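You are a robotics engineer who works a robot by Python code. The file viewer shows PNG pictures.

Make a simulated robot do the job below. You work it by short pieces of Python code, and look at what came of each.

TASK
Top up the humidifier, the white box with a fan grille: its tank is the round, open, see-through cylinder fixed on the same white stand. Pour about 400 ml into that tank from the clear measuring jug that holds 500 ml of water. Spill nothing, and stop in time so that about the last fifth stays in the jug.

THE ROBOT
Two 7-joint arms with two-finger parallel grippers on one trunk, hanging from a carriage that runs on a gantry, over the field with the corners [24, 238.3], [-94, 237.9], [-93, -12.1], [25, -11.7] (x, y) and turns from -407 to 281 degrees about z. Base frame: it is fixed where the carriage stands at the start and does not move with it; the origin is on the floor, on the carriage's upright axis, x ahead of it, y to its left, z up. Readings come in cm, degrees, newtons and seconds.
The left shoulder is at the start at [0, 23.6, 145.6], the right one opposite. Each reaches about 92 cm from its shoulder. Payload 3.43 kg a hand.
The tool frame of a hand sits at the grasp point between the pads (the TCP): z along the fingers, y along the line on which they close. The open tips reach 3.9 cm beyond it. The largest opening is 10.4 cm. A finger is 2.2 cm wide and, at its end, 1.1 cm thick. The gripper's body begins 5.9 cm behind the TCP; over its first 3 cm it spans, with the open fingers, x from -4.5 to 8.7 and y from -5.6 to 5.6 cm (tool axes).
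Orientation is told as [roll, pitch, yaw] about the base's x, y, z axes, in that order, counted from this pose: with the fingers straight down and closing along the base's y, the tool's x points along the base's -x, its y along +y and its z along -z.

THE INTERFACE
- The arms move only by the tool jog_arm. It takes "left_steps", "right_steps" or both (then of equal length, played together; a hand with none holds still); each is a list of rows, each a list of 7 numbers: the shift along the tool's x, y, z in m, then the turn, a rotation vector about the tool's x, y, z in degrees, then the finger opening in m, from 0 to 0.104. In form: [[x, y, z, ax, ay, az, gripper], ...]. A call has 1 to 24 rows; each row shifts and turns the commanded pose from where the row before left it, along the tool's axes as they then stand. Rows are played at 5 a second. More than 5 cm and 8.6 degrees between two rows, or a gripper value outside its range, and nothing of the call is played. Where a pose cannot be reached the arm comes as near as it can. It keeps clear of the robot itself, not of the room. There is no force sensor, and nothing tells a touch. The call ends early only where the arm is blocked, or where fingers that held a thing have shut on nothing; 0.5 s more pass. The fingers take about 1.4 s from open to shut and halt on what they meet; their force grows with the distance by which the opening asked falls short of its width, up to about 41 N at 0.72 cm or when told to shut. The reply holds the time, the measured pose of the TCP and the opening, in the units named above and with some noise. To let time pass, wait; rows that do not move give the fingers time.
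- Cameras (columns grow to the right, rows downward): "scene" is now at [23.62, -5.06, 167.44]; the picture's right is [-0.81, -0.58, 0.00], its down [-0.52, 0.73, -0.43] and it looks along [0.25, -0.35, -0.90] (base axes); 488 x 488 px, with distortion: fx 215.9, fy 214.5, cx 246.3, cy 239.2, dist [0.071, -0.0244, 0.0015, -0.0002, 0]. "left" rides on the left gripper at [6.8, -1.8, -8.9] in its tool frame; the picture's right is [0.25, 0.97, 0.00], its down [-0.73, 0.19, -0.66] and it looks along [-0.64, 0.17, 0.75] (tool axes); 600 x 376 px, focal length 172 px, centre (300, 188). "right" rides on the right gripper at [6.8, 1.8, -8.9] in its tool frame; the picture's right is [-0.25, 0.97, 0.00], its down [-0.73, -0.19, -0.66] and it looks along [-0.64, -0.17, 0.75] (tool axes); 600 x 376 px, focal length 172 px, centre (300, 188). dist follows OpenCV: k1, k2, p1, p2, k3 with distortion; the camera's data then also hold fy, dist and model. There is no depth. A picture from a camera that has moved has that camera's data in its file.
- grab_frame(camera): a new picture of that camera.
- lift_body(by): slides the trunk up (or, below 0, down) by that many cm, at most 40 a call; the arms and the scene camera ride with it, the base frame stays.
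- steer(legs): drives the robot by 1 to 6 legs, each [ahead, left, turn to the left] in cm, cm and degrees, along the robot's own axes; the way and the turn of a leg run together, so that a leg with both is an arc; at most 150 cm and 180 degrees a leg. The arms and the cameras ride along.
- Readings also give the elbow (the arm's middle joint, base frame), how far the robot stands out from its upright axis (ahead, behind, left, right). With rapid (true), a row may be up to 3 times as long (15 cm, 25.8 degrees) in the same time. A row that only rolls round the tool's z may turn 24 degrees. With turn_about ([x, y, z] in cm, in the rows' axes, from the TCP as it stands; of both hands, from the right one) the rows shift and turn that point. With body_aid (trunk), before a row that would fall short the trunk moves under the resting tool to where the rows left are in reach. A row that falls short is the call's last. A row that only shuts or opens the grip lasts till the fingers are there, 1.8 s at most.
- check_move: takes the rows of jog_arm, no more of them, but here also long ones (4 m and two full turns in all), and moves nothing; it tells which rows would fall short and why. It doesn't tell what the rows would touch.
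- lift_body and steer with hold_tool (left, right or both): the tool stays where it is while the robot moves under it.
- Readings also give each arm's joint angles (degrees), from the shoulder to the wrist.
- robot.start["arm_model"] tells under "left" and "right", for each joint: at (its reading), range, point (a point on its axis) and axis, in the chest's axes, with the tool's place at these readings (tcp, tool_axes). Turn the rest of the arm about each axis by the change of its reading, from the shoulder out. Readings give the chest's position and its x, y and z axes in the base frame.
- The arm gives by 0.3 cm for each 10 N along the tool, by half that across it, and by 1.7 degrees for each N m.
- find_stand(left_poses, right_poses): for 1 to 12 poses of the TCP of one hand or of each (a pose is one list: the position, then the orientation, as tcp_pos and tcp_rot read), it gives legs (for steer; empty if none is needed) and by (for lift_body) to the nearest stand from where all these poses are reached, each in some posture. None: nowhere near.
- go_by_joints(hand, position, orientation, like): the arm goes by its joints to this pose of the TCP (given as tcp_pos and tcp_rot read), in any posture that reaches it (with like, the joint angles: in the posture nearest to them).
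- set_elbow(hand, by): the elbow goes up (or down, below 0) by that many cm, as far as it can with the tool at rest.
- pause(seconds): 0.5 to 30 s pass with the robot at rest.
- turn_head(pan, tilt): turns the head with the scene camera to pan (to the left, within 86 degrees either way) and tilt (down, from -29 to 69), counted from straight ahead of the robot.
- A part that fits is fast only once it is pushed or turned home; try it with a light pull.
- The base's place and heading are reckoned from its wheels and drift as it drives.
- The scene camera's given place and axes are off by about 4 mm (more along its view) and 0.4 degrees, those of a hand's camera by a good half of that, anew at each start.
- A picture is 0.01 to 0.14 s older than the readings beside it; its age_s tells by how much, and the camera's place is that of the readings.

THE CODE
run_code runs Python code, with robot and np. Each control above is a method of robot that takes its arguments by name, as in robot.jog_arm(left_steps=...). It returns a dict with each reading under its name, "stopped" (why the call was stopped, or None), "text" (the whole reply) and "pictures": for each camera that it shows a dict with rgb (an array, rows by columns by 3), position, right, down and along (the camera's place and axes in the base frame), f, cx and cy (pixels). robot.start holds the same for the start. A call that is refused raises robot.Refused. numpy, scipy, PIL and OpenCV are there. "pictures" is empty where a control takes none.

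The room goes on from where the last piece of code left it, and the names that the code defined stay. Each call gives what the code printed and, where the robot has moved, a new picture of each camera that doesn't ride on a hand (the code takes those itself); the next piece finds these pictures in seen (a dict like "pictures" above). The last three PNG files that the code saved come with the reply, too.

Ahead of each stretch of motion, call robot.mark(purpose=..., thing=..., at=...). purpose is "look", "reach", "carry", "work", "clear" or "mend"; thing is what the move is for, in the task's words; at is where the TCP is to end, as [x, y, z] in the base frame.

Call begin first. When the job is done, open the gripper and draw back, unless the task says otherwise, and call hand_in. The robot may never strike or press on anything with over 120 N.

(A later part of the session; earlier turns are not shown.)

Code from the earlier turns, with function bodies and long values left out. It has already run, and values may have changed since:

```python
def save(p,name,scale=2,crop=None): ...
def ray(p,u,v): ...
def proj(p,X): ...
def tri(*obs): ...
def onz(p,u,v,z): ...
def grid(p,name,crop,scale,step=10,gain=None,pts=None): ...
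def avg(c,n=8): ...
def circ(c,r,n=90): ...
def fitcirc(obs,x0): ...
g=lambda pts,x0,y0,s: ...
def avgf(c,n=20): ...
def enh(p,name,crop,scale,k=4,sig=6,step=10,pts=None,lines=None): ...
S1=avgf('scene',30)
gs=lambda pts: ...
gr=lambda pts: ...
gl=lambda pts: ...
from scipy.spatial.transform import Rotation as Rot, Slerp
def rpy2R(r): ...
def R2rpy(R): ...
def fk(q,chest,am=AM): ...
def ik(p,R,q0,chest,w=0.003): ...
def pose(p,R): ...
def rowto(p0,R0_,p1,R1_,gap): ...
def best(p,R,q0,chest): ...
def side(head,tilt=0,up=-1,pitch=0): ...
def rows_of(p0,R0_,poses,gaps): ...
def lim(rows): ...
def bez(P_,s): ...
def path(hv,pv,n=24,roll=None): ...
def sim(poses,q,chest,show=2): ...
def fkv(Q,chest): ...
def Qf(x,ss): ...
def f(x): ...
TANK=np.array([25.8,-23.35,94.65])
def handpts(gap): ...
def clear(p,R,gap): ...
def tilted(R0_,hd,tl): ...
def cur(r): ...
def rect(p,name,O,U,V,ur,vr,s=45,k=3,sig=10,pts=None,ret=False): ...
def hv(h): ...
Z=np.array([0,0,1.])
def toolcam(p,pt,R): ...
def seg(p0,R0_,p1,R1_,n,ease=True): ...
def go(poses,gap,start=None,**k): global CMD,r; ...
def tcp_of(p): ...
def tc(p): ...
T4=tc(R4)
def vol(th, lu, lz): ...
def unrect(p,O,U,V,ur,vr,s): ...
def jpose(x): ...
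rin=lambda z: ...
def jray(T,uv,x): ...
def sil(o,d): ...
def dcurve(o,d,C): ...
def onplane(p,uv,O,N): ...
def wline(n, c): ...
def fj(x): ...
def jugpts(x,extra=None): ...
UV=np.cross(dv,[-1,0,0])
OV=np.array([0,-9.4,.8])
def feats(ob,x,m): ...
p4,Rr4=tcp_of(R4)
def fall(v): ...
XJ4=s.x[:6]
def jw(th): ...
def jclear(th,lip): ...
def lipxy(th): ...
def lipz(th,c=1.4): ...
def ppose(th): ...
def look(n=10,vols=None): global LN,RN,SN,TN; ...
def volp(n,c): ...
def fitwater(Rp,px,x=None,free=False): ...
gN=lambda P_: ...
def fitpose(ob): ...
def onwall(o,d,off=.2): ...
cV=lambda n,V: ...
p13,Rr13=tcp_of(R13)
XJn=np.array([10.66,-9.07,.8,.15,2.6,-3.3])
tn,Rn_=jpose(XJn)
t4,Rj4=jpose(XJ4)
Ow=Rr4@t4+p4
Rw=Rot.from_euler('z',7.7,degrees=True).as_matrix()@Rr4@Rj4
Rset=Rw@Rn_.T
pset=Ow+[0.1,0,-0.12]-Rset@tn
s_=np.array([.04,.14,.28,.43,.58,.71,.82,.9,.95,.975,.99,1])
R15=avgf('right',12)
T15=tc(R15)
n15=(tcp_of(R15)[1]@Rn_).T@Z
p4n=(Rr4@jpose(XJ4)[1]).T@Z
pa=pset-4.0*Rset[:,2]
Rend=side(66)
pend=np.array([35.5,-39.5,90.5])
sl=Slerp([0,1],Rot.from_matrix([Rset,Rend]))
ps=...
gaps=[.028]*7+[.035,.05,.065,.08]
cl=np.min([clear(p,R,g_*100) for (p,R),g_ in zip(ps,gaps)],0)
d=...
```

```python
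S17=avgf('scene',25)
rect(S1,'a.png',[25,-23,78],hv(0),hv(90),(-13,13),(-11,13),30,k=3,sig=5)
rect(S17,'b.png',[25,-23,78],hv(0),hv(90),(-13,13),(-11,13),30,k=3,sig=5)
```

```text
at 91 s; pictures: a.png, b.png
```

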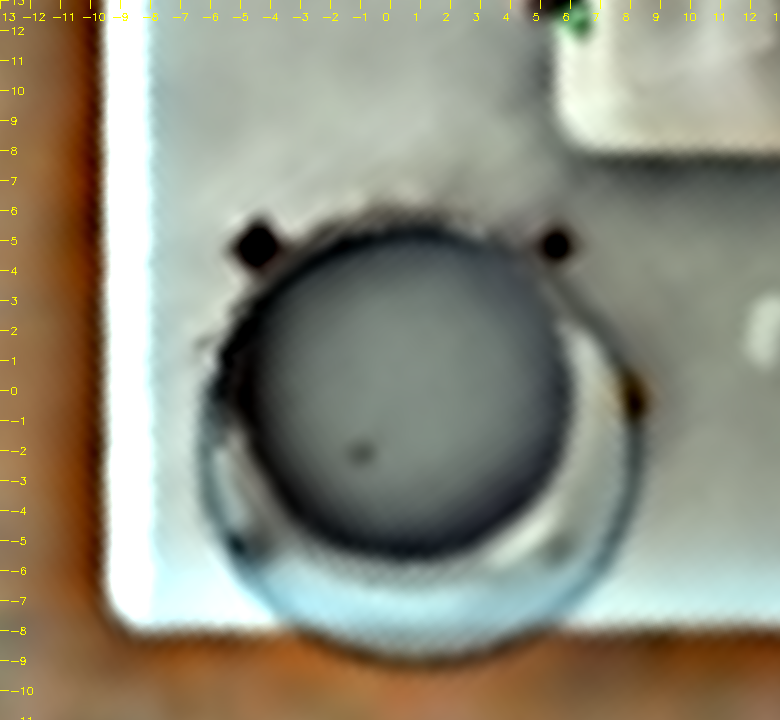

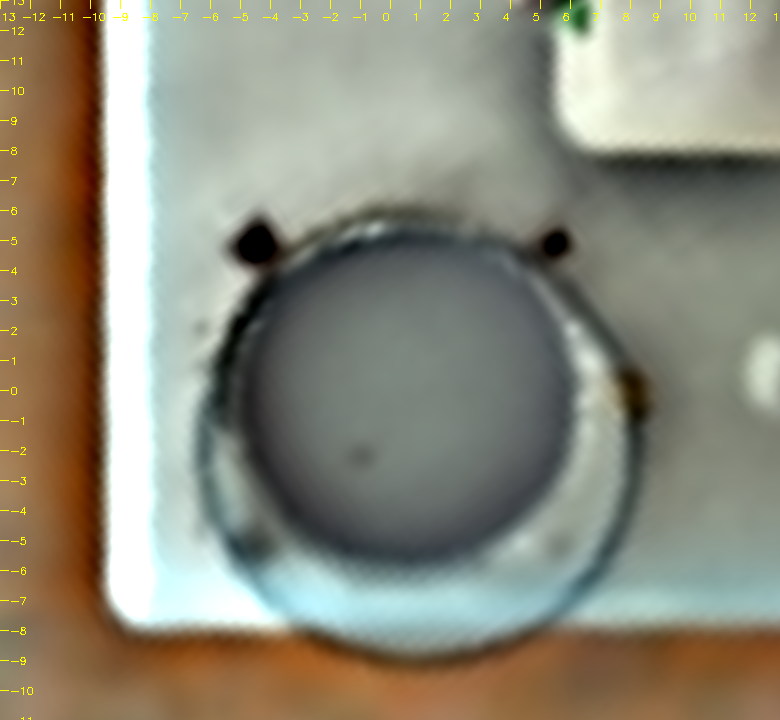

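Request:
hand_in()

```text
Handed in.
```

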